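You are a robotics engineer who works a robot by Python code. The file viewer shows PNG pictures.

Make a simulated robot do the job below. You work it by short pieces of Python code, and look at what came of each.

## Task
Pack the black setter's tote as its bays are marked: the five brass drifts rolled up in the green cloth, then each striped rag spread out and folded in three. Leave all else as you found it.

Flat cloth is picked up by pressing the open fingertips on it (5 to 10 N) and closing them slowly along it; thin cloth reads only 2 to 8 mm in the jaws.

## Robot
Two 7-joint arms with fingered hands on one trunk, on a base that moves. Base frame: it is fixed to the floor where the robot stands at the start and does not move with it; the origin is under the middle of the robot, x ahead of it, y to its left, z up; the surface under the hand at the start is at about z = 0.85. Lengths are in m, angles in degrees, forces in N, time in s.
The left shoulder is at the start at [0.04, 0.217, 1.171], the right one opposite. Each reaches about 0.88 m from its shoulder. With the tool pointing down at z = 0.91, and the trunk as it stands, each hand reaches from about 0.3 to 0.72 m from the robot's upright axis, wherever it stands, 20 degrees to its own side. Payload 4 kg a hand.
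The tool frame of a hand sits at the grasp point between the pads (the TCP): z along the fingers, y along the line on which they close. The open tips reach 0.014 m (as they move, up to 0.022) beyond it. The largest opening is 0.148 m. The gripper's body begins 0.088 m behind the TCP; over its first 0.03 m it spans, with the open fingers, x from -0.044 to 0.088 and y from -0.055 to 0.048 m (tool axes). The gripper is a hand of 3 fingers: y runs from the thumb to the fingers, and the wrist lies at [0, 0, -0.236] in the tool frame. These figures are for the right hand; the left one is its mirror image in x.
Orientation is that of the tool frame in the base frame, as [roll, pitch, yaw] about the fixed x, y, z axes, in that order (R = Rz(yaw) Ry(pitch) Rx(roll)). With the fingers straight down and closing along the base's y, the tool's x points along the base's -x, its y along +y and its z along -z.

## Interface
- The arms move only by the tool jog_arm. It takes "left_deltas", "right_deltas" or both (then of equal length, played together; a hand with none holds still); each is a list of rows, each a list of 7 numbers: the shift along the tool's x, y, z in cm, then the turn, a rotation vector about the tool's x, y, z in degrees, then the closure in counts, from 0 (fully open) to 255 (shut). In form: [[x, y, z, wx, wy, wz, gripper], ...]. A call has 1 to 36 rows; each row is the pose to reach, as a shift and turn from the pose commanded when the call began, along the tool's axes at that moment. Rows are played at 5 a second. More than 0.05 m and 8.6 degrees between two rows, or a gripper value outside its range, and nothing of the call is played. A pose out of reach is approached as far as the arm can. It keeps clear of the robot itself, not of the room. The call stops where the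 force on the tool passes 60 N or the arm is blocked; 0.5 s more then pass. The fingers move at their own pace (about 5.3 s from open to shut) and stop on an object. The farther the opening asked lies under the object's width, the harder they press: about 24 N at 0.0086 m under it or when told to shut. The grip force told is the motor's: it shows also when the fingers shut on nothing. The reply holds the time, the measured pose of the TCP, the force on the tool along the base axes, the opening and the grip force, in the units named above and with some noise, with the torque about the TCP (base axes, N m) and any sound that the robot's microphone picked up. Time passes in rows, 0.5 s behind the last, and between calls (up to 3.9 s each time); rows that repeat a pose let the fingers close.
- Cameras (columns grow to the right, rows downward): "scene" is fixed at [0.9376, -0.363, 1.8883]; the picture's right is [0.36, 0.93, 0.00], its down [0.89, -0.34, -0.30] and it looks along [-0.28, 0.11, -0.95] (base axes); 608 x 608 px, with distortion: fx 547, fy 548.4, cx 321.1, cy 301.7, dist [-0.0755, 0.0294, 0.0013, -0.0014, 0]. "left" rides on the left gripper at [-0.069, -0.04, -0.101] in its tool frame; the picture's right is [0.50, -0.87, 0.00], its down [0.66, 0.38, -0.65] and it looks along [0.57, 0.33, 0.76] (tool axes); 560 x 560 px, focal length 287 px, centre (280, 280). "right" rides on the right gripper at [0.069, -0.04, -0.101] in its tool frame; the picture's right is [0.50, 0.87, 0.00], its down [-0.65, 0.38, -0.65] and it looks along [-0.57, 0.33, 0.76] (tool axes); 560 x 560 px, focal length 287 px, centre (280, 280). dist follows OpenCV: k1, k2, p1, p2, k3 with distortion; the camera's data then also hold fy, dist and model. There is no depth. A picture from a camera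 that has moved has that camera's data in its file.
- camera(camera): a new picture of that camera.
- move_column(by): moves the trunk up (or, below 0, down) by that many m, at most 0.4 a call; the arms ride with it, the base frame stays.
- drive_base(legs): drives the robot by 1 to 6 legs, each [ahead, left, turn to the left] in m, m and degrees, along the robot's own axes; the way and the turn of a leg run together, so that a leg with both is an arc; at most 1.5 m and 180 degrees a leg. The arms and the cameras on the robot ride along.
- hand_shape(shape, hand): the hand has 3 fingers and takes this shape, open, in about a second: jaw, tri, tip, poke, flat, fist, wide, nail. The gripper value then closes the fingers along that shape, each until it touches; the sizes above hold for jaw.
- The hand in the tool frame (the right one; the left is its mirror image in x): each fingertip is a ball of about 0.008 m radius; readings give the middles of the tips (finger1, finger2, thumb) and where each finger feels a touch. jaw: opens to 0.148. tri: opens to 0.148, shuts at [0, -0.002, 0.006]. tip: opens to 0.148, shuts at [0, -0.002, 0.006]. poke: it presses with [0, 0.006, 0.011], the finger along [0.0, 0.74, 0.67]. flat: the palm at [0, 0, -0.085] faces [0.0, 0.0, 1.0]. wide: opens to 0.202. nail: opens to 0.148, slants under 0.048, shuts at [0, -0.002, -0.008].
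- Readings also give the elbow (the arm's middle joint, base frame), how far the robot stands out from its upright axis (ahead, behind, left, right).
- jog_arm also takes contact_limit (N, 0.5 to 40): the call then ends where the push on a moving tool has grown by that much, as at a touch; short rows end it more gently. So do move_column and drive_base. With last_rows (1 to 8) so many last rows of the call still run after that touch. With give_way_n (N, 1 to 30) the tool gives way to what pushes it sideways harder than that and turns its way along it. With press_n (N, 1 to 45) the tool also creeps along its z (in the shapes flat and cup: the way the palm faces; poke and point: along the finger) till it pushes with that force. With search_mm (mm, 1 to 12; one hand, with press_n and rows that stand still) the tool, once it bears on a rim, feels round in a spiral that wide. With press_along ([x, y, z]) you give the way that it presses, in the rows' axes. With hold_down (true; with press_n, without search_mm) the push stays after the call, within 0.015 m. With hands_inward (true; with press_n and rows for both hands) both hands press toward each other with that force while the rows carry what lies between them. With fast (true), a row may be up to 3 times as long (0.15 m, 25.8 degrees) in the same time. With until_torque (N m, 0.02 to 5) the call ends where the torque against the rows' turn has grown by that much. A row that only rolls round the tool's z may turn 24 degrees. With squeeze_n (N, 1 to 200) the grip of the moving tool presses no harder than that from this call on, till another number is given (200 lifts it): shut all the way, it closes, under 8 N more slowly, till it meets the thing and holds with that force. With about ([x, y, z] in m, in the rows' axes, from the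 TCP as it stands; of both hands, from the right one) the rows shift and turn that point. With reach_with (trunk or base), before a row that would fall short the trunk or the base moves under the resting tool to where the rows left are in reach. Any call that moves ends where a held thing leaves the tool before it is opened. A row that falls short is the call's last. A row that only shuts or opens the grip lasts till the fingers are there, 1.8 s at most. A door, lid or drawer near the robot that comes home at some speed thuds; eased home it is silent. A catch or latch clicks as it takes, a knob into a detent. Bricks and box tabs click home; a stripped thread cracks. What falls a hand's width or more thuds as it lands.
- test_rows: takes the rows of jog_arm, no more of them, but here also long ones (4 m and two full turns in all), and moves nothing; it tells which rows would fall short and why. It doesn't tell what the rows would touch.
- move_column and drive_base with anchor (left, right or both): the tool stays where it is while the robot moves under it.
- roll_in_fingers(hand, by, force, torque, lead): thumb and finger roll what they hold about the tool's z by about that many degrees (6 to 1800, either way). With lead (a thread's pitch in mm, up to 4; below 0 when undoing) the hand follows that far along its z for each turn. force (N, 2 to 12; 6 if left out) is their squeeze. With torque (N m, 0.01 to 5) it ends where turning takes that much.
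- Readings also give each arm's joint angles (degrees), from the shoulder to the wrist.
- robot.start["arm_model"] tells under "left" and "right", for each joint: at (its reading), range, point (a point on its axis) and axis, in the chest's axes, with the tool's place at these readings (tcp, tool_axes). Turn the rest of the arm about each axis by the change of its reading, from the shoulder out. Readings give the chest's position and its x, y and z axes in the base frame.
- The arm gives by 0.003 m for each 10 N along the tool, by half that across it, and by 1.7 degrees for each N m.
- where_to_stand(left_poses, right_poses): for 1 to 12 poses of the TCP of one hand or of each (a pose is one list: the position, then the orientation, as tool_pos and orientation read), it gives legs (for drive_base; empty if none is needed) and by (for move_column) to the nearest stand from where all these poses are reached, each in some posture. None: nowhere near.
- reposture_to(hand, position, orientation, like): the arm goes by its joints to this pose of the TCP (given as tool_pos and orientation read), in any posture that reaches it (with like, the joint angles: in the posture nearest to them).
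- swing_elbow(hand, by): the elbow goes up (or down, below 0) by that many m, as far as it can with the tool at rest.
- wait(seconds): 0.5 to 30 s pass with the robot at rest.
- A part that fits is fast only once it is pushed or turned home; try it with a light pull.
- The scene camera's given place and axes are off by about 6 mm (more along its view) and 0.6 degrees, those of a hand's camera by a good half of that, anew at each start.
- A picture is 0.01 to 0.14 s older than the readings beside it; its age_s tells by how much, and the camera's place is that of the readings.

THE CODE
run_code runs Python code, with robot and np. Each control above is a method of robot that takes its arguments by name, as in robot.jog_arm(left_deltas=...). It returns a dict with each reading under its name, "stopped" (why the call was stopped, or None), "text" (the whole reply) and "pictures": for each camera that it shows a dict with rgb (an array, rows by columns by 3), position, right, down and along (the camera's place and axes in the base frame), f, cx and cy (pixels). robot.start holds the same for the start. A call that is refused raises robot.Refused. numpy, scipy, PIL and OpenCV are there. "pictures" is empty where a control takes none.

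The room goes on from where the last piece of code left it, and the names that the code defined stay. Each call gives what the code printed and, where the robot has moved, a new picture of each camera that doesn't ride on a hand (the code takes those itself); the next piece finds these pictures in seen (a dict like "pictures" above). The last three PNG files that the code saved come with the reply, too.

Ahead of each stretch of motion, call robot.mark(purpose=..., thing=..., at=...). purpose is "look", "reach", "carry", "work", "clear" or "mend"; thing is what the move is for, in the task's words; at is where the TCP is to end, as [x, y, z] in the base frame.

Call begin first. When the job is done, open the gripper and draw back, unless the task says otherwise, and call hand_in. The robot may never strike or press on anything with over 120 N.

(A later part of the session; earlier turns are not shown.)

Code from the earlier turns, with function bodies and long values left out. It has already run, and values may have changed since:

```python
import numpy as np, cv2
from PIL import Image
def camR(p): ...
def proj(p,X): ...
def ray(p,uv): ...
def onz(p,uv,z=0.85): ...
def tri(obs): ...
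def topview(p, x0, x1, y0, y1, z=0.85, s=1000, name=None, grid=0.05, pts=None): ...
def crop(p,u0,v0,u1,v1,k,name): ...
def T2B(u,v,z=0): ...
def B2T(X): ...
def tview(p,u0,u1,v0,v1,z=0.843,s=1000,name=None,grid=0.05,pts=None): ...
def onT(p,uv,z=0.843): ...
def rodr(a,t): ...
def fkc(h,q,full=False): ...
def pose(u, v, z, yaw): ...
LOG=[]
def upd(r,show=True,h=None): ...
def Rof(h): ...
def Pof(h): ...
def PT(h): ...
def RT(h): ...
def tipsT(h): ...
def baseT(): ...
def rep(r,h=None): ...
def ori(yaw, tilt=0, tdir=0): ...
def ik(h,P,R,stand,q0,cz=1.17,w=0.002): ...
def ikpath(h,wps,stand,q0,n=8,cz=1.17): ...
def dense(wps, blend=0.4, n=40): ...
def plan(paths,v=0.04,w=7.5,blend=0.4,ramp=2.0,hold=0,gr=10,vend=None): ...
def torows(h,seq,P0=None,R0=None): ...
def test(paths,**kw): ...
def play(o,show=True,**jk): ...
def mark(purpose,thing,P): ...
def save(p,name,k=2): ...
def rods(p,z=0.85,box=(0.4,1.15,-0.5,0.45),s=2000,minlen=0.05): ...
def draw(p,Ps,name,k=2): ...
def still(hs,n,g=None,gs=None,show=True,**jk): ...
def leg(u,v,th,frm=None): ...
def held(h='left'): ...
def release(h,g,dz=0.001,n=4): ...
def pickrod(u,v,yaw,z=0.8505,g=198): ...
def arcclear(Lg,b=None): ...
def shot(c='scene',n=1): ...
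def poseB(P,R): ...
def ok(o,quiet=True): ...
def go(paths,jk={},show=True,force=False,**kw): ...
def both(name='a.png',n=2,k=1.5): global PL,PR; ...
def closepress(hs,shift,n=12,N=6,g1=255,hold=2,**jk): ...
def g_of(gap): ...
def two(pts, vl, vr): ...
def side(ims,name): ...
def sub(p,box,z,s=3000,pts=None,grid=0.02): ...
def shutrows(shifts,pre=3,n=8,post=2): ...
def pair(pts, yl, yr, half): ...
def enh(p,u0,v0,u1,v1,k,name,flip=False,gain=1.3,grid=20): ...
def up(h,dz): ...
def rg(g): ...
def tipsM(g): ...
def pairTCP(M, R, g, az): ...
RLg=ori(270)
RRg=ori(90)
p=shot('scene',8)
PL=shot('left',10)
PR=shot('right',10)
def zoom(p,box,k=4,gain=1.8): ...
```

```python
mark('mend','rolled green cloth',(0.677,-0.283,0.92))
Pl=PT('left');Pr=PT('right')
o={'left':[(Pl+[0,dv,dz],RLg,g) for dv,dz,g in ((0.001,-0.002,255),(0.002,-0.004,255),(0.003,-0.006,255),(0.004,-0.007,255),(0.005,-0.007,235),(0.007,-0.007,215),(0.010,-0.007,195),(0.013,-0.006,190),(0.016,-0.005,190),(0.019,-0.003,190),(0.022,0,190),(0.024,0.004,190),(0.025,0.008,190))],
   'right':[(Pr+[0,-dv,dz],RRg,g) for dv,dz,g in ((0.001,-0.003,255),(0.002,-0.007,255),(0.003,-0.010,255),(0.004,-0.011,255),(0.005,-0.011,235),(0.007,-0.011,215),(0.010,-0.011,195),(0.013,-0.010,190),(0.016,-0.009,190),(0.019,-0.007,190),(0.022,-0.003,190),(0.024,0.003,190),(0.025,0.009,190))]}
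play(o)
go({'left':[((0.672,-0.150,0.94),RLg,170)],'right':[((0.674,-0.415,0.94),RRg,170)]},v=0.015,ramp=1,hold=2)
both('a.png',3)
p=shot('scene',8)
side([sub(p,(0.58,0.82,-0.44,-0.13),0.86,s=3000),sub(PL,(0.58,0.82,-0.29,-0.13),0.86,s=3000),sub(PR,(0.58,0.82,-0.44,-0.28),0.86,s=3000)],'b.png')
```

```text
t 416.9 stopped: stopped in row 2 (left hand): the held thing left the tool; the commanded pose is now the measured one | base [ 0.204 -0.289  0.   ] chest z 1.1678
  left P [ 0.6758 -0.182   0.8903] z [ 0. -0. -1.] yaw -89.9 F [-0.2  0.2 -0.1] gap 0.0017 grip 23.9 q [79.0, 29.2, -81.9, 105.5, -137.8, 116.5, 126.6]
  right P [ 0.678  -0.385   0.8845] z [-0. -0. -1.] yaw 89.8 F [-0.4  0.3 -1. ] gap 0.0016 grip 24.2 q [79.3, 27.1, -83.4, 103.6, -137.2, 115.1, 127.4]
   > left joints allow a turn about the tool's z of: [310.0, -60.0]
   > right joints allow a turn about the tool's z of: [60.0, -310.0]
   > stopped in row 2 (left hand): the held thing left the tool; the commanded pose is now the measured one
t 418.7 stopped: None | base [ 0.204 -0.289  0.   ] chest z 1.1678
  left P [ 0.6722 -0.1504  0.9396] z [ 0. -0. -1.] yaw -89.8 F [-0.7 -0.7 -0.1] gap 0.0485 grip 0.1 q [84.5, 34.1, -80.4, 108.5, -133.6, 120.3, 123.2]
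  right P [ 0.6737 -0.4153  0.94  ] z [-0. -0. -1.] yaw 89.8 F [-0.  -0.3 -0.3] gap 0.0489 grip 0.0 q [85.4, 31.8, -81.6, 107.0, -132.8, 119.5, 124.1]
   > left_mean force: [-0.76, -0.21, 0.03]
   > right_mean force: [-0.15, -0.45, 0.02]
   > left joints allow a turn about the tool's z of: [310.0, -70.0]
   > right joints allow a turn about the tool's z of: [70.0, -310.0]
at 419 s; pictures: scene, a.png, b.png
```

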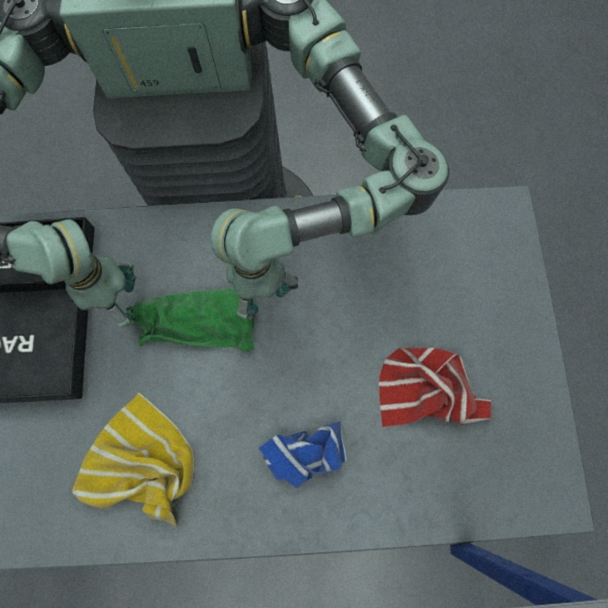

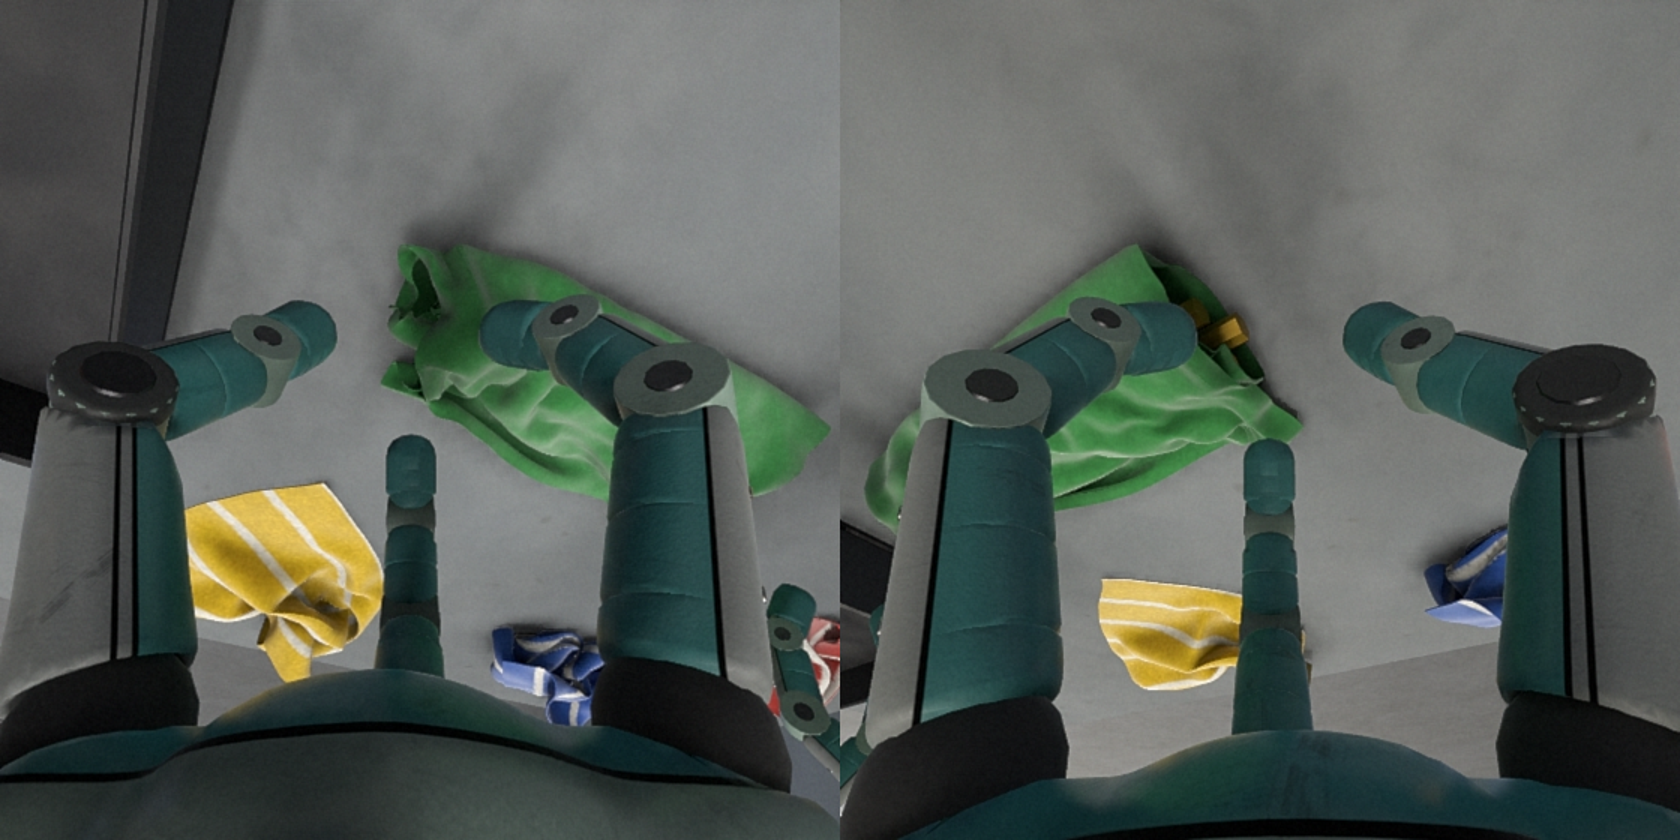

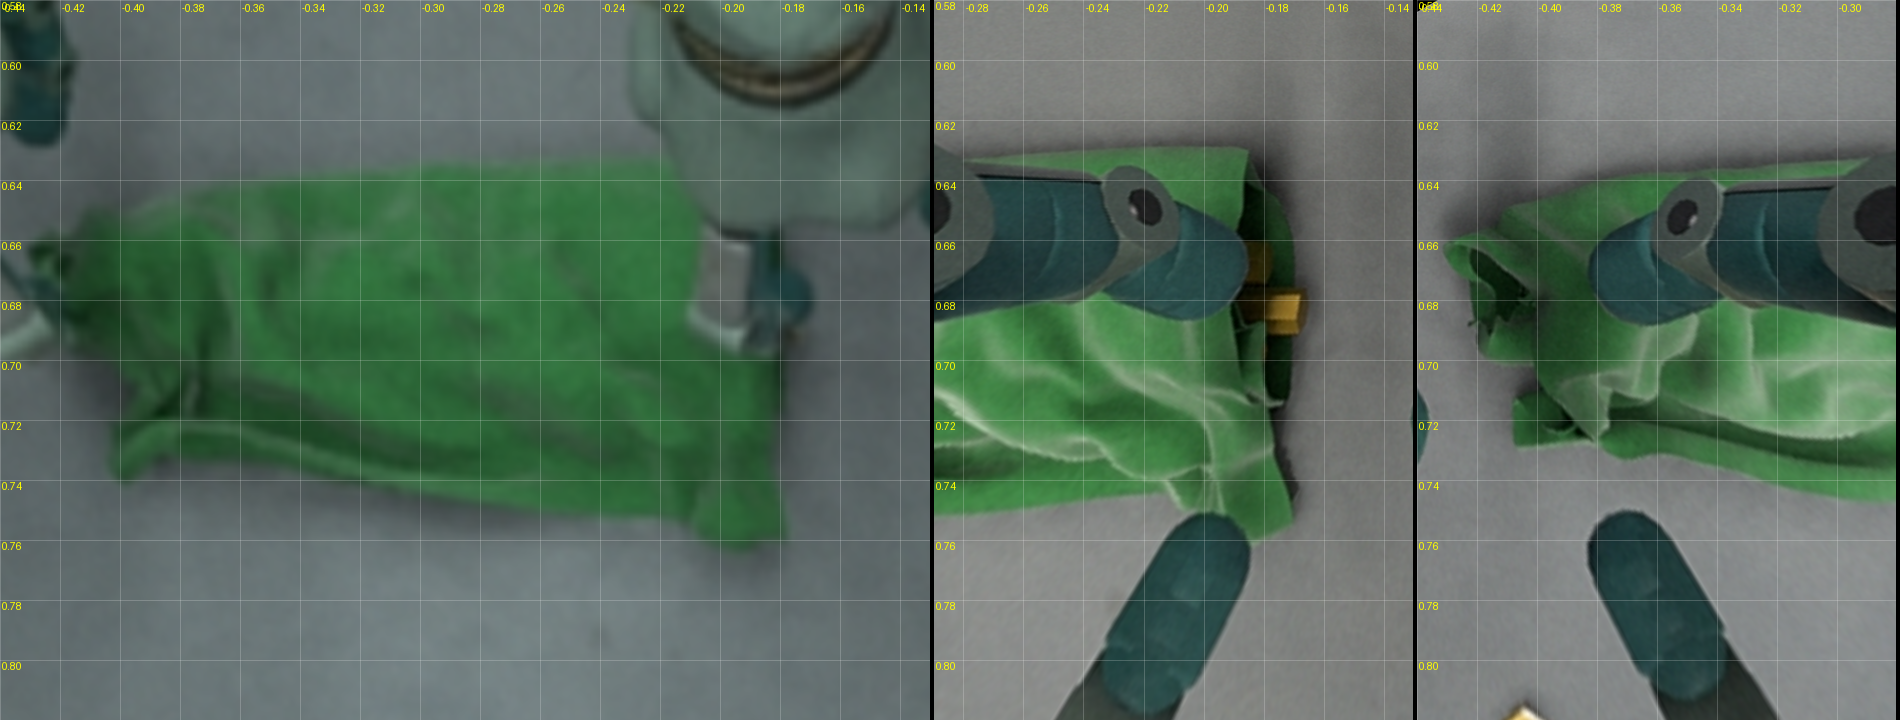

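```python
for i,r in enumerate(LOG):
    for h in ('left','right'):
        if r.get(h+'_shape') in ('nail','tip') :
            P=B2T(np.array(r[h+'_tool_pos']))
            print(i,r['clock'],h[0],np.round(P,3),r[h+'_shape'],'gap',r[h+'_finger_gap'],'gr',r[h+'_grip_force'],'F',r[h+'_wrist_force'],r[h+'_fingertips'],r.get(h+'_touch'))
for i in (70,71,72,73,74,75):
    r=LOG[i];print(i,r['right_orientation'],r['right_fingertips'],r.get('right_touch'),r['right_ft_torque'])
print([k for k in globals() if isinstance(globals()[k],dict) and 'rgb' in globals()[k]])
```

```text
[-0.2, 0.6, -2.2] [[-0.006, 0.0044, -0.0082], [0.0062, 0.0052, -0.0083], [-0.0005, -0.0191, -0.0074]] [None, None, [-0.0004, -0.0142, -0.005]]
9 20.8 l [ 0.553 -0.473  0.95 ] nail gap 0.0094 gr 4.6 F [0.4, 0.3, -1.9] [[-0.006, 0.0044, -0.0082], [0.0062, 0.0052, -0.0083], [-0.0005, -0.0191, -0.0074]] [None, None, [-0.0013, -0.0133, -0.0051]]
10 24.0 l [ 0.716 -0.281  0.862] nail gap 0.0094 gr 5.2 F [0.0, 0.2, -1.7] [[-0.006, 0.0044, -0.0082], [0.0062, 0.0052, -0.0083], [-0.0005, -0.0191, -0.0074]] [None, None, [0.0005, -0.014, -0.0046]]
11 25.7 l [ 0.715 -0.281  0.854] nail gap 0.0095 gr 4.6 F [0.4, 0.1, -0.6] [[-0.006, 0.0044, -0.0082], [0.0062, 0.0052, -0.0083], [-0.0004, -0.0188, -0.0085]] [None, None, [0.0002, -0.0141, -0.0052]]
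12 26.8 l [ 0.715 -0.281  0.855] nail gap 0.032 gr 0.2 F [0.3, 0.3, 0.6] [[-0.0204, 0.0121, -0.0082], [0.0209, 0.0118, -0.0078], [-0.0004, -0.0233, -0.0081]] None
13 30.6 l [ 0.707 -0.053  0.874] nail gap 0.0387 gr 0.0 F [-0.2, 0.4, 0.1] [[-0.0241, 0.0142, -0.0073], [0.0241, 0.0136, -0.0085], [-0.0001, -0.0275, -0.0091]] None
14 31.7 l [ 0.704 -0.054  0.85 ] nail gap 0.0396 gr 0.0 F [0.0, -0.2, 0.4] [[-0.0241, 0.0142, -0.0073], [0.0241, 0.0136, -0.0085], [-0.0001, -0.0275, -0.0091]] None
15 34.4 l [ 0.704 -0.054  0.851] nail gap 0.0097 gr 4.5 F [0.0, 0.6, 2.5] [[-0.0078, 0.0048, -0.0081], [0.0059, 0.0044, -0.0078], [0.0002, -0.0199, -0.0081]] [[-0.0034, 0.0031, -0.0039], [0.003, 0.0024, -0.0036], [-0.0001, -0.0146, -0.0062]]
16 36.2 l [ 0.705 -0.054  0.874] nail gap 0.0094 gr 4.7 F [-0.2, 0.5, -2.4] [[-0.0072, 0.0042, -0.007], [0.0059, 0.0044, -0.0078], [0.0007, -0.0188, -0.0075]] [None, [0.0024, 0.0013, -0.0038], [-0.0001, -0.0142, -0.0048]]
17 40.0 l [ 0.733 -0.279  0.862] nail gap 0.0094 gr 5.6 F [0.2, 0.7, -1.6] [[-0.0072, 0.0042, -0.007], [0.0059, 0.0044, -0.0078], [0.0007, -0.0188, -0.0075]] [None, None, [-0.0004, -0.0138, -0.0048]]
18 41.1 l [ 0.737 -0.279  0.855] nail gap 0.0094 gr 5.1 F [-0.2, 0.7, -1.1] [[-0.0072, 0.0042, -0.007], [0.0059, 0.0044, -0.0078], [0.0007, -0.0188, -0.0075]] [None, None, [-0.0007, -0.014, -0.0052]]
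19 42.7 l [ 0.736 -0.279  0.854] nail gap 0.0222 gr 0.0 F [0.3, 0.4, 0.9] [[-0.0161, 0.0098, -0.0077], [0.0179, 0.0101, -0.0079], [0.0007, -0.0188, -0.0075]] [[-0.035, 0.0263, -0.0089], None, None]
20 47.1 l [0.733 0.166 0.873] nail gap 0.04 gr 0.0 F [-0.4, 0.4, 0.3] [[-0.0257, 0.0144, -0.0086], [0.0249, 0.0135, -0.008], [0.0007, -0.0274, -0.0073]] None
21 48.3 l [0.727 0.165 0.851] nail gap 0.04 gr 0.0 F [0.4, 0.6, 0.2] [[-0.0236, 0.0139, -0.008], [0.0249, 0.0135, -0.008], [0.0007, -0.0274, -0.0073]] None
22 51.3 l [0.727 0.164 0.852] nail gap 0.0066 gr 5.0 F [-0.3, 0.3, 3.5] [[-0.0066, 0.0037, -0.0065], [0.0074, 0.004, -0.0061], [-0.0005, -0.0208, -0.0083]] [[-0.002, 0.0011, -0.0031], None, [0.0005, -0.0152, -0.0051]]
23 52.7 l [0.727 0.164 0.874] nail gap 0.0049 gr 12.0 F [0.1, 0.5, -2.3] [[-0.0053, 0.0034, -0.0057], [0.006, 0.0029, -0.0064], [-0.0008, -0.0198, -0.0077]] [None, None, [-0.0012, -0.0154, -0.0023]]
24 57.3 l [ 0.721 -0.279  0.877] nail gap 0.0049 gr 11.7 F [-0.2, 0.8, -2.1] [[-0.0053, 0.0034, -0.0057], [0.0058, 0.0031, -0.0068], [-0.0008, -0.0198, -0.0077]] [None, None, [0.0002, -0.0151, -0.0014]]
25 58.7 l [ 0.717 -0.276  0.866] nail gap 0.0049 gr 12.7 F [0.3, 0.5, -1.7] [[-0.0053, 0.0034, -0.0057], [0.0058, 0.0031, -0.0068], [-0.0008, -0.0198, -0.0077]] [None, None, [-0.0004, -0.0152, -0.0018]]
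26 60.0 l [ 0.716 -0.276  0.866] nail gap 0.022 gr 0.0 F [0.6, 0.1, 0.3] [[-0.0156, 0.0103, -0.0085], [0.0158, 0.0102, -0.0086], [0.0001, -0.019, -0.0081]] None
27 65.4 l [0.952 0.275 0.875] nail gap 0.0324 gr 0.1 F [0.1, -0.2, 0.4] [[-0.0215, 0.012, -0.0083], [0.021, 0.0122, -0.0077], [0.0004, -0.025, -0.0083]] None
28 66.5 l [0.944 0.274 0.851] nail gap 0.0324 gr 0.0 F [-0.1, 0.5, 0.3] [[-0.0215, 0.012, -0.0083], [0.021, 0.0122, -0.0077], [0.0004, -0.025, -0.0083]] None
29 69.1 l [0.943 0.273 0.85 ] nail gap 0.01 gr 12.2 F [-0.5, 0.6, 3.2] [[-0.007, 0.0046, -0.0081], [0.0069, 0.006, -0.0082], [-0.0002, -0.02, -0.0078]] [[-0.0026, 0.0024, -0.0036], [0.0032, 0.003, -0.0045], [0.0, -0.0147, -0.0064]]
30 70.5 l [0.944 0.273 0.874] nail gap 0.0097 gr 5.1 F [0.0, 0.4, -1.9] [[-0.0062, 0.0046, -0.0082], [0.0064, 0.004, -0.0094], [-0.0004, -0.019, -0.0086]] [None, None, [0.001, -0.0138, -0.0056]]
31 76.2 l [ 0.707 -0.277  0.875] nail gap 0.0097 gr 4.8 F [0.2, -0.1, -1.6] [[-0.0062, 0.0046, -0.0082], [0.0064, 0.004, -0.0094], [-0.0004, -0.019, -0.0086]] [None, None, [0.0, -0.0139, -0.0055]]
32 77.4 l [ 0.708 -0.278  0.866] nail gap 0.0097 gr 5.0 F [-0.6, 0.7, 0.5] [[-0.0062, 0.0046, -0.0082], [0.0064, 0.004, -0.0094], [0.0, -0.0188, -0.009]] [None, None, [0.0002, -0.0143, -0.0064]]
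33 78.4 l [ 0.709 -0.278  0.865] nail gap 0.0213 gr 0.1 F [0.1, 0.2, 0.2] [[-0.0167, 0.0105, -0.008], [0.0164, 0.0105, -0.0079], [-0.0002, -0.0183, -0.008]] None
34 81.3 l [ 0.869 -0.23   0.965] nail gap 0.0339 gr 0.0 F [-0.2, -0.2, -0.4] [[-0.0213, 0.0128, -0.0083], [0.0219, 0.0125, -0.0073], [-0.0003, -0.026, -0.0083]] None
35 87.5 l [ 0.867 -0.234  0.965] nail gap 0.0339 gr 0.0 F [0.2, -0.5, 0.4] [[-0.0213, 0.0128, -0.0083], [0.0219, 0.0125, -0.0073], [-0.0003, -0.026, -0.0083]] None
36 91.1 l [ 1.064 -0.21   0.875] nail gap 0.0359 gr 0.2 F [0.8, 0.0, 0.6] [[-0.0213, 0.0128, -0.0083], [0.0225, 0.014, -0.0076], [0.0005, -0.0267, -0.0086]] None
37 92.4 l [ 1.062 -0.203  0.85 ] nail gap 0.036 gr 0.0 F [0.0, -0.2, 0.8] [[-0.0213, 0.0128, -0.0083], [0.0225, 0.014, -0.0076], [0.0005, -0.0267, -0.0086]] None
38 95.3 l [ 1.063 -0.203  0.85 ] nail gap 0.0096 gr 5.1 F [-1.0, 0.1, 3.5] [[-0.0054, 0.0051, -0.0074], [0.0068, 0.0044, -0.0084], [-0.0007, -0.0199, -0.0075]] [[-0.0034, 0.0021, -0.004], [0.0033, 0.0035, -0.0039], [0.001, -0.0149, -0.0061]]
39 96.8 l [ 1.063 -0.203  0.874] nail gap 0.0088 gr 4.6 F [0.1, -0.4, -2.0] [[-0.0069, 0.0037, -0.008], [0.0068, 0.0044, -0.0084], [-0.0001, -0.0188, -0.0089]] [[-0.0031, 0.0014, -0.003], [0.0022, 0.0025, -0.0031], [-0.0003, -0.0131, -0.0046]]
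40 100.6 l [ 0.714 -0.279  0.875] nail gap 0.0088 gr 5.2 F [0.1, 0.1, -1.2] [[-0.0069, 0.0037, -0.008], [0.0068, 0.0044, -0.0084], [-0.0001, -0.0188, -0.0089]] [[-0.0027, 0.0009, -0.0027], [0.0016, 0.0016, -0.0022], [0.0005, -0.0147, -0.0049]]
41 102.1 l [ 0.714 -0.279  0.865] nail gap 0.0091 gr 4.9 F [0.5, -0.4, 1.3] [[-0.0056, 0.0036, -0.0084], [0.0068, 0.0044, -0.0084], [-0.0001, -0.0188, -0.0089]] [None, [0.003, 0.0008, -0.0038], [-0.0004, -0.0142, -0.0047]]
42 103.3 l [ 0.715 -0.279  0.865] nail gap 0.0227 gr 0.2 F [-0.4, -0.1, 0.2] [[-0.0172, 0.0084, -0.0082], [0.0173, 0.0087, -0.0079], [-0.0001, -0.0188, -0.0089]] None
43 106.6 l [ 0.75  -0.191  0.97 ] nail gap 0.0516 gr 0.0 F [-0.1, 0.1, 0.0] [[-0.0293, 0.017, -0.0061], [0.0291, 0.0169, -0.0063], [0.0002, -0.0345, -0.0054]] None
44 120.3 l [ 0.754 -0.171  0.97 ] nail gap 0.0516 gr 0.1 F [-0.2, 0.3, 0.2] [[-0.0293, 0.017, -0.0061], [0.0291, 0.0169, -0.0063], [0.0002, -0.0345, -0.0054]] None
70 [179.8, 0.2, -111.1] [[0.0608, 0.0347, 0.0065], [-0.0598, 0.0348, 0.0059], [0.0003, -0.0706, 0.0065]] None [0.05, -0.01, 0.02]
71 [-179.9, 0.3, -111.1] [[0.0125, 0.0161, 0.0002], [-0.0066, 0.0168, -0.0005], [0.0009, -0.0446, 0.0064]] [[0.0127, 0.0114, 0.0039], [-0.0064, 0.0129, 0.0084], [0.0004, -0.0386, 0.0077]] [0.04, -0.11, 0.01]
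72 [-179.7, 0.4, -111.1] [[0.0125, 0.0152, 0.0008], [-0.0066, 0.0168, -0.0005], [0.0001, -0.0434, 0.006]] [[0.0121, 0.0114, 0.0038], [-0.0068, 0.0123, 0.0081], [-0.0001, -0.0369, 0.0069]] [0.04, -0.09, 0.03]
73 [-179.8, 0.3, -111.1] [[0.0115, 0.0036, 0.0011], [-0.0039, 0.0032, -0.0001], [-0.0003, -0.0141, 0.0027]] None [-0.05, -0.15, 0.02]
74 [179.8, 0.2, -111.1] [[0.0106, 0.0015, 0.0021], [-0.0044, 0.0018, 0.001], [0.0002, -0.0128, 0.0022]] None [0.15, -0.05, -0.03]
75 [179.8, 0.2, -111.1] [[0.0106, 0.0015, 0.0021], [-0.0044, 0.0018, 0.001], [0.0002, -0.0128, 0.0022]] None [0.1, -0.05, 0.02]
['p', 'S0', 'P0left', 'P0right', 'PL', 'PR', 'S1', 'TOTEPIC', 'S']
at 419 s; pictures: none, as the robot has not moved
```

```python
mark('mend','green cloth',(0.74,-0.29,0.895))
go({'left':[((0.748,-0.188,0.90),ori(180),190)],'right':[((0.732,-0.394,0.90),ori(180),190)]},v=0.02,w=8,ramp=1.5,hold=1)
both('a.png',3)
p=shot('scene',8)
side([sub(p,(0.6,0.82,-0.45,-0.13),0.857,s=3000),sub(PL,(0.6,0.82,-0.27,-0.13),0.857,s=3000),sub(PR,(0.6,0.82,-0.46,-0.32),0.857,s=3000)],'b.png')
```

```text
t 421.7 stopped: None | base [ 0.204 -0.289  0.   ] chest z 1.1678
  left P [ 0.7479 -0.1878  0.8999] z [-0.    0.01 -1.  ] yaw 179.9 F [-0.1 -0.   0.7] gap 0.0374 grip 0.0 q [90.5, 23.3, -96.3, 86.3, -121.0, 101.5, 31.7]
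  right P [ 0.7325 -0.3935  0.9002] z [ 0.01  0.   -1.  ] yaw -179.6 F [ 0.3 -0.7 -0.1] gap 0.0372 grip 0.0 q [90.8, 24.9, -96.7, 91.0, -120.8, 100.3, 34.4]
   > left joints allow a turn about the tool's z of: [210.0, -160.0]
   > right joints allow a turn about the tool's z of: [160.0, -210.0]
at 422 s; pictures: scene, a.png, b.png
```

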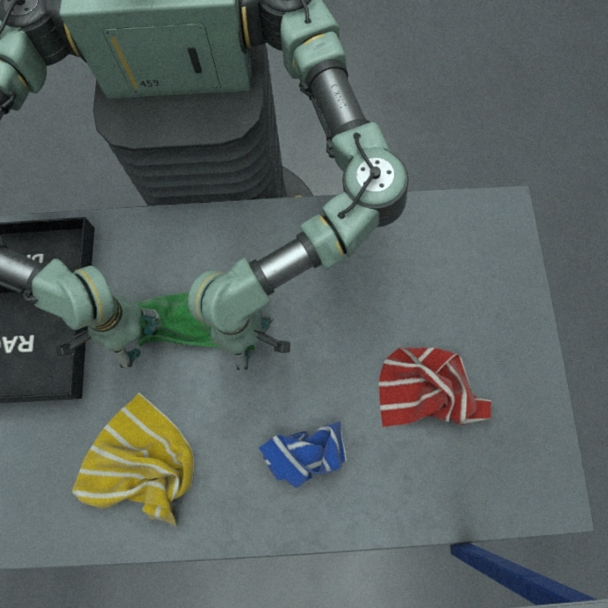

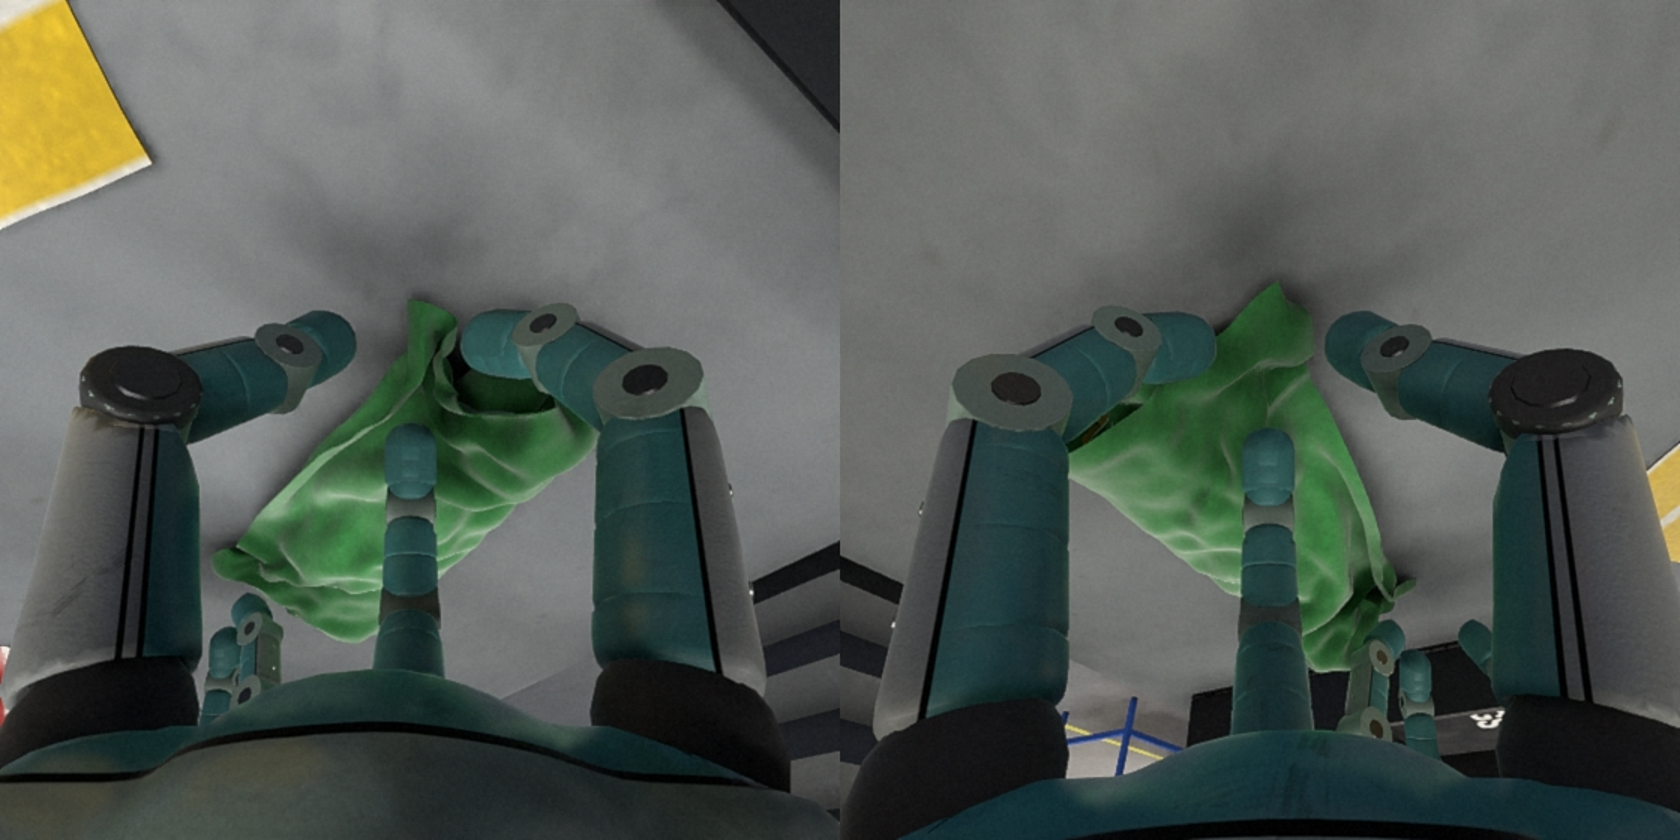

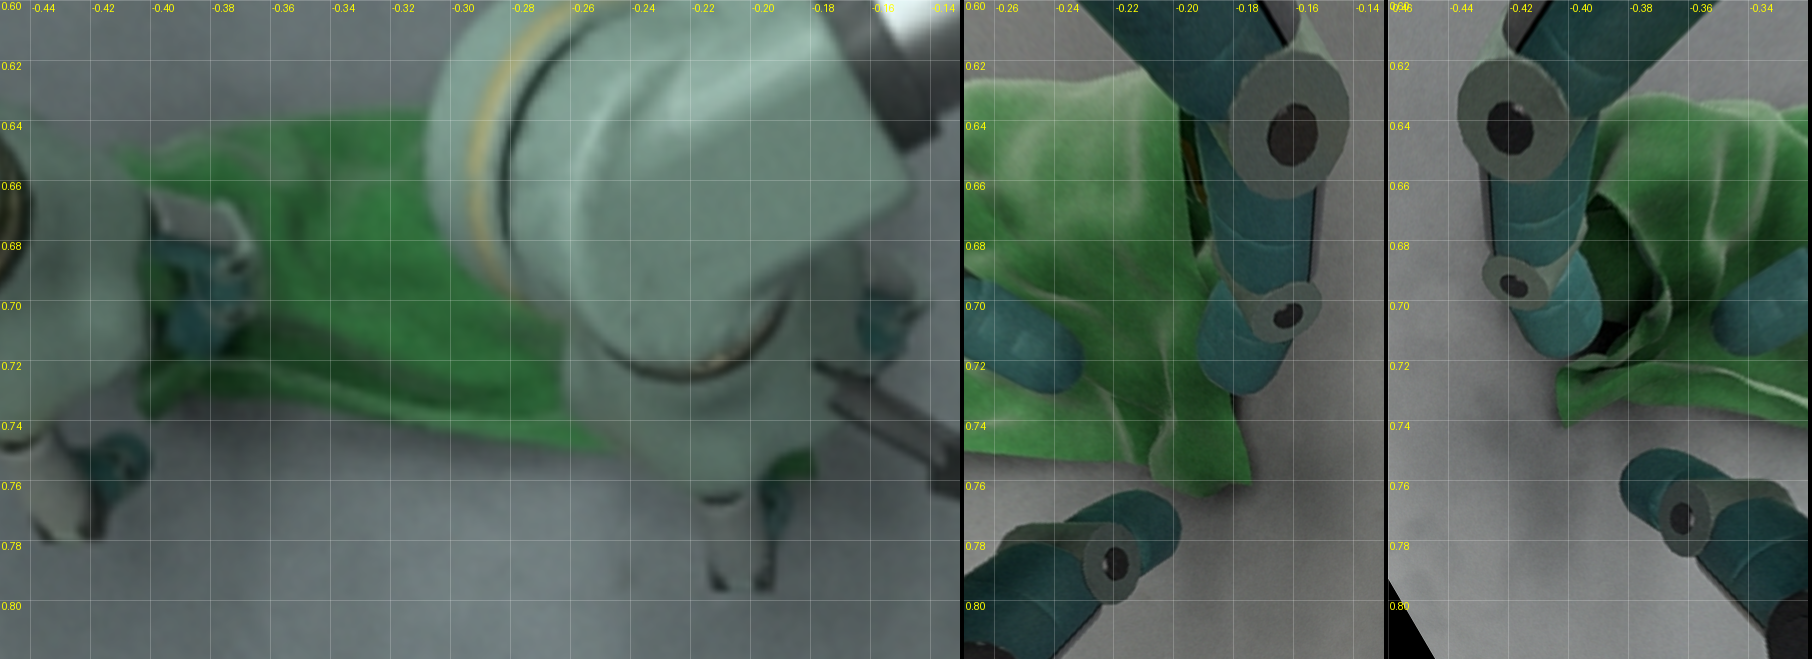

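```python
go({'left':[((0.748,-0.193,0.869),ori(180),190)],'right':[((0.731,-0.393,0.869),ori(180),190)]},v=0.012,ramp=1,show=False)
r=play(shutrows({'left':[0,-0.002,0],'right':[0.001,0.002,0]},pre=3,n=7),press_n=8)
if not r['stopped']:
    go({'left':[((0.742,-0.193,0.90),ori(180),255)],'right':[((0.728,-0.391,0.90),ori(180),255)]},v=0.014,ramp=1,hold=1)
both('a.png',3)
```

```text
t 427.5 stopped: None | base [ 0.204 -0.289  0.   ] chest z 1.1679
  left P [ 0.7481 -0.1941  0.8648] z [ 0. -0. -1.] yaw -180.0 F [-0.6  2.2  8. ] gap 0.0032 grip 23.5 q [86.5, 22.2, -96.6, 84.4, -122.6, 98.0, 32.9]
  right P [ 0.732  -0.3911  0.8647] z [-0.  0. -1.] yaw -180.0 F [-0.5 -2.3  8.5] gap 0.0001 grip 23.9 q [86.9, 24.1, -97.4, 88.9, -122.3, 97.4, 35.4]
   > left_mean force: [-0.15, 2.56, 8.62]
   > left_touch: [[-0.004, 0.0027, 0.0143], -, [-0.0011, -0.0054, 0.0136]]
   > right_mean force: [-1.22, -1.9, 8.49]
   > right_touch: [[0.0084, 0.0018, 0.0147], -, -]
   > left joints allow a turn about the tool's z of: [210.0, -160.0]
   > right joints allow a turn about the tool's z of: [160.0, -210.0]
t 428.8 stopped: None | base [ 0.204 -0.289  0.   ] chest z 1.1678
  left P [ 0.7418 -0.1944  0.8961] z [-0. -0. -1.] yaw 179.9 F [-0.3  0.1  0.3] gap 0.0031 grip 24.4 q [89.9, 23.2, -96.0, 87.7, -121.1, 100.9, 33.4]
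  right P [ 0.7284 -0.3907  0.8964] z [ 0.  0. -1.] yaw 180.0 F [ 0.1 -0.3  0.3] gap 0.0001 grip 23.9 q [90.4, 24.8, -96.7, 91.7, -121.0, 100.1, 35.8]
   > left joints allow a turn about the tool's z of: [210.0, -160.0]
   > right joints allow a turn about the tool's z of: [160.0, -210.0]
at 429 s; pictures: scene, a.png
```

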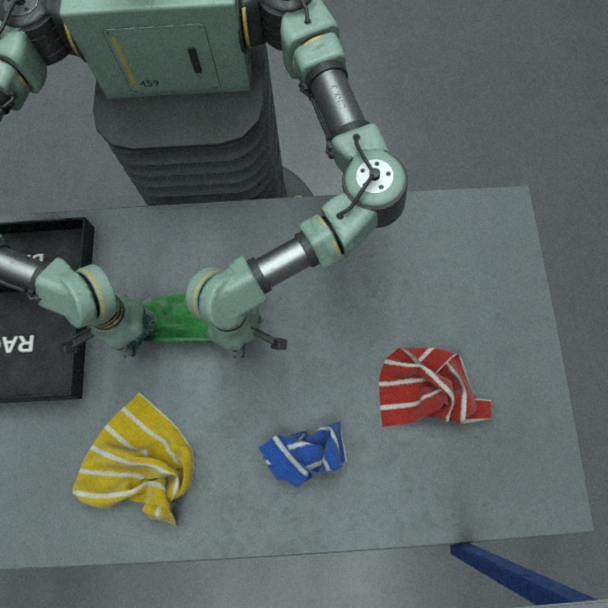

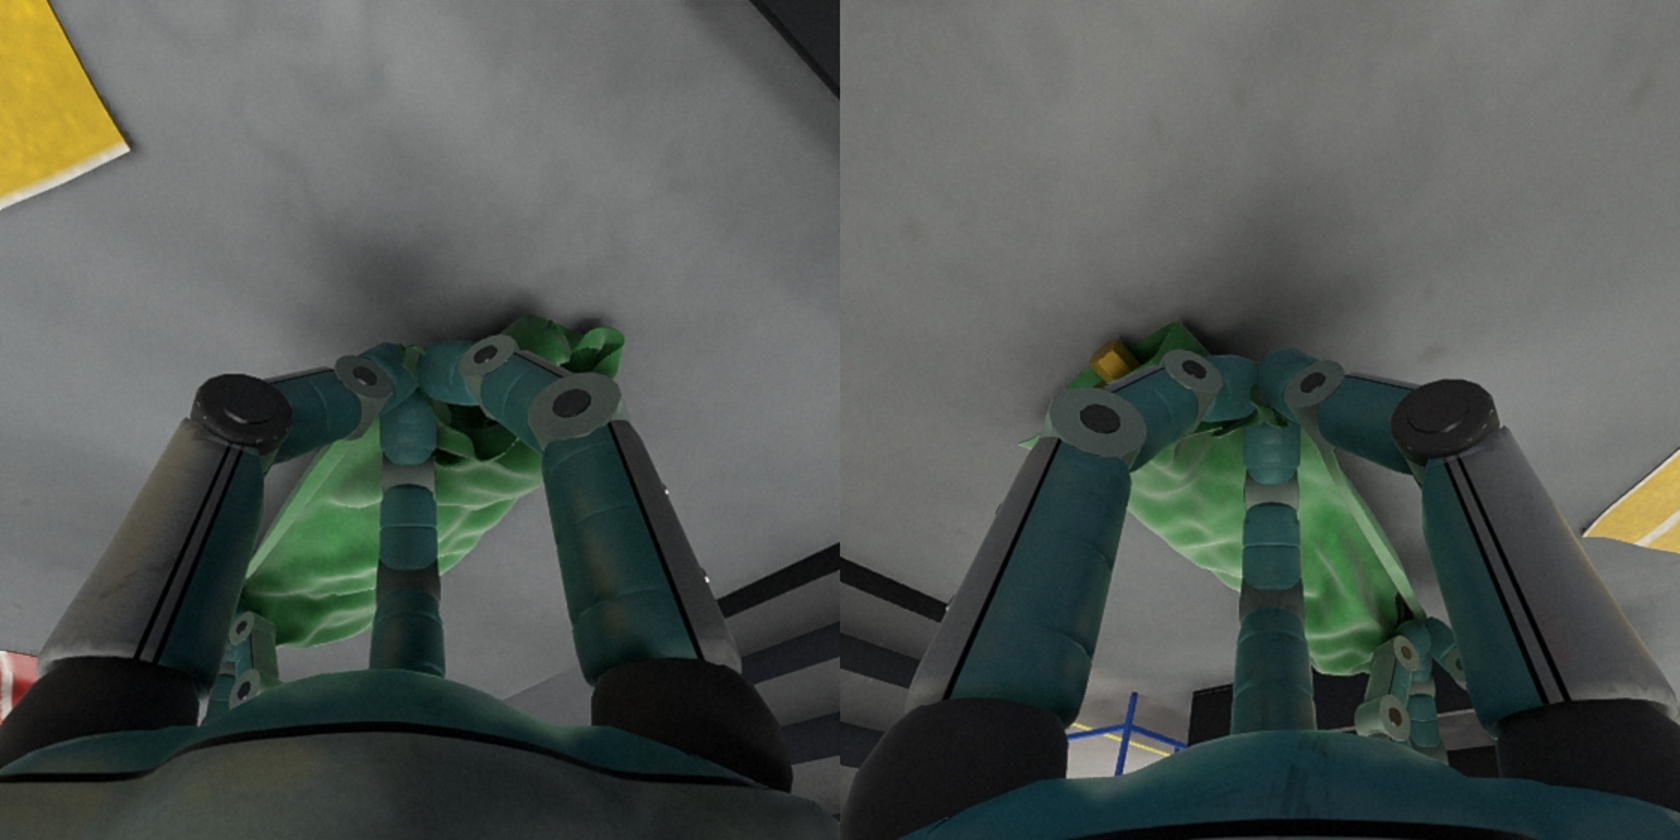

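```python
mark('mend','green cloth',(0.51,-0.29,0.90))
go(two([(0.70,0.96,-3,255),(0.62,0.985,-10,255),(0.545,0.95,-18,255),(0.51,0.905,-22,255)],-0.190,-0.388),v=0.025,ramp=1.5,hold=1)
both('a.png',3)
p=shot('scene',8)
side([sub(p,(0.45,0.77,-0.45,-0.13),0.862,s=2500),sub(PL,(0.45,0.77,-0.29,-0.13),0.86,s=2500),sub(PR,(0.45,0.77,-0.46,-0.30),0.86,s=2500)],'b.png')
```

```text
t 432.3 stopped: None | base [ 0.204 -0.289  0.   ] chest z 1.1678
  left P [ 0.5102 -0.1899  0.9042] z [-0.37  0.   -0.93] yaw -179.9 F [ 1.6 -0.8  1.1] gap 0.003 grip 23.2 q [83.6, 30.9, -90.7, 122.4, -110.0, 108.0, 57.1]
  right P [ 0.5094 -0.3879  0.9057] z [-0.38 -0.   -0.93] yaw 179.9 F [0.7 0.7 0.6] gap 0.0 grip 23.7 q [84.5, 30.4, -91.6, 121.7, -108.7, 107.6, 56.4]
   > left joints allow a turn about the tool's z of: [230.0, -150.0]
   > right joints allow a turn about the tool's z of: [150.0, -230.0]
at 432 s; pictures: scene, a.png, b.png
```

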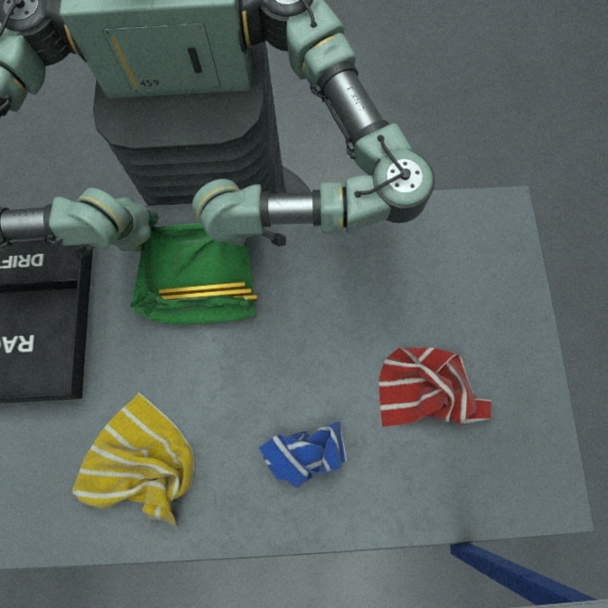

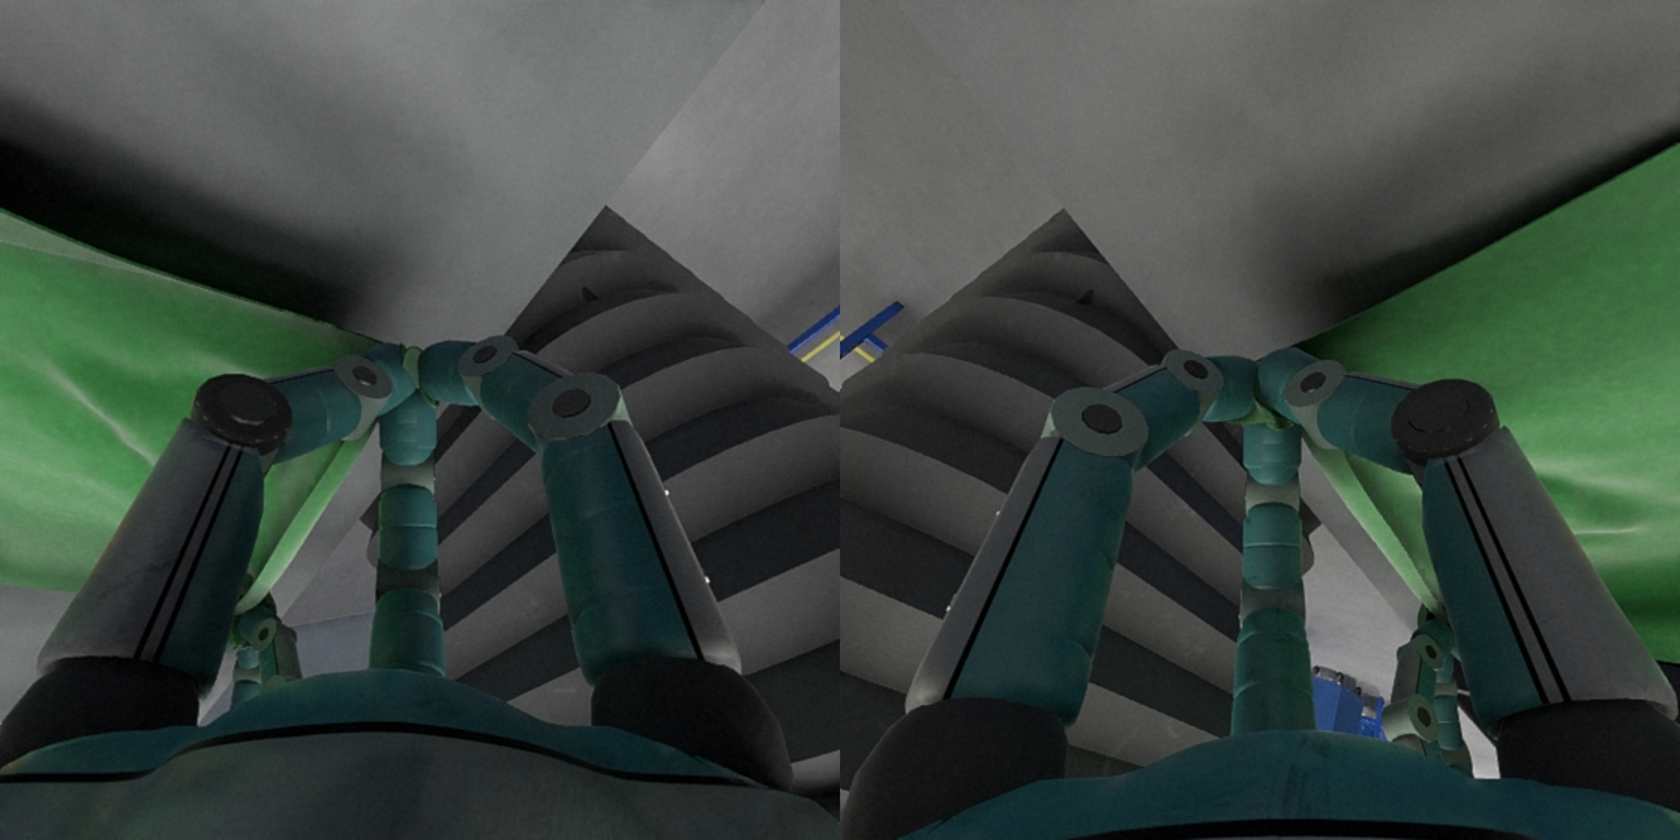

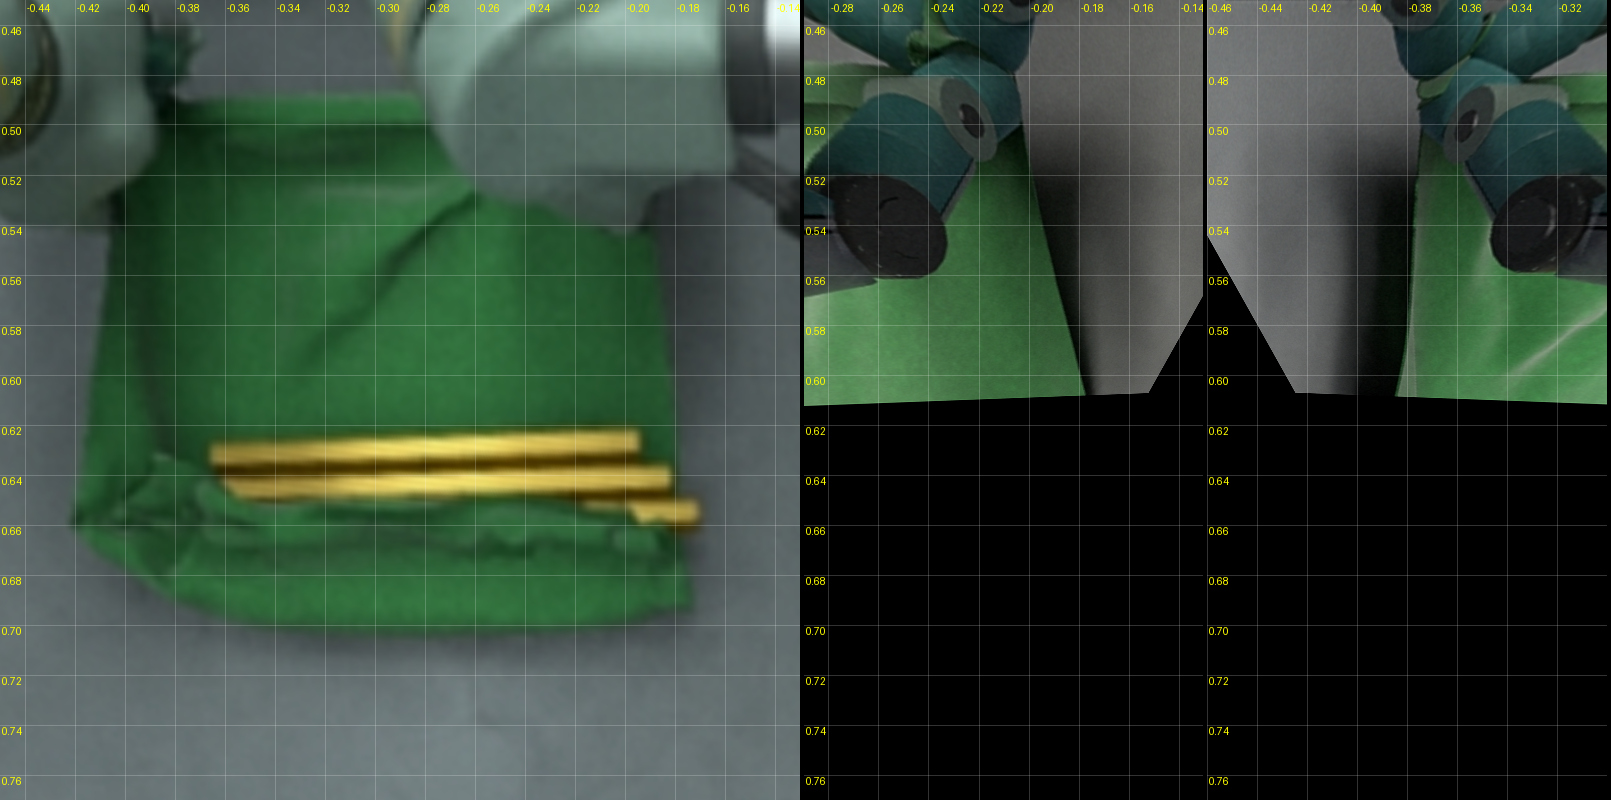

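```python
go(two([(0.503,0.873,-22,255)],-0.190,-0.388),v=0.012,ramp=1,show=False)
o={}
for h in ('left','right'):
    P=PT(h);R=RT(h)
    o[h]=[(P+[du,0,dz],R,g) for du,dz,g in ((-0.002,0.001,235),(-0.006,0.002,215),(-0.011,0.003,208),(-0.017,0.004,208),(-0.023,0.004,208),(-0.028,0.007,208),(-0.030,0.014,208))]
print(ok(o));r=play(o)
if not r['stopped']:
    mark('mend','green cloth',(0.68,-0.29,0.92))
    go(two([(0.50,0.925,-14,190),(0.60,0.94,8,172),(0.680,0.925,22,170)],-0.205,-0.372),v=0.035,ramp=1.5,hold=1)
both('a.png',3)
p=shot('scene',8)
side([sub(p,(0.45,0.77,-0.45,-0.13),0.862,s=2500),sub(PL,(0.45,0.77,-0.29,-0.13),0.866,s=2500),sub(PR,(0.45,0.77,-0.46,-0.30),0.866,s=2500)],'b.png')
```

```text
True
t 435.9 stopped: None | base [ 0.204 -0.289  0.   ] chest z 1.1678
  left P [ 0.4725 -0.1896  0.8867] z [-0.38  0.   -0.93] yaw -179.9 F [-0.  -0.3  1. ] gap 0.0282 grip 0.0 q [79.7, 31.0, -90.9, 128.9, -112.7, 106.2, 64.3]
  right P [ 0.473  -0.3874  0.8865] z [-0.37  0.01 -0.93] yaw 179.7 F [ 0.3 -0.1  0.8] gap 0.0289 grip 0.1 q [80.4, 30.9, -91.7, 128.9, -112.3, 105.0, 64.5]
   > left joints allow a turn about the tool's z of: [240.0, -140.0]
   > right joints allow a turn about the tool's z of: [140.0, -240.0]
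t 438.3 stopped: None | base [ 0.204 -0.289  0.   ] chest z 1.1678
  left P [ 0.6798 -0.2055  0.9259] z [ 0.37 -0.   -0.93] yaw 179.8 F [-1.2  0.  -0.5] gap 0.0482 grip 0.1 q [93.7, 27.9, -99.0, 122.7, -145.0, 101.9, 65.6]
  right P [ 0.6805 -0.3708  0.9248] z [ 0.37 -0.   -0.93] yaw -179.6 F [ 0.1 -0.7  0.2] gap 0.0494 grip 0.0 q [94.3, 27.1, -99.9, 122.2, -144.6, 100.9, 66.0]
   > left joints allow a turn about the tool's z of: [280.0, -120.0]
   > right joints allow a turn about the tool's z of: [120.0, -280.0]
at 438 s; pictures: scene, a.png, b.png
```

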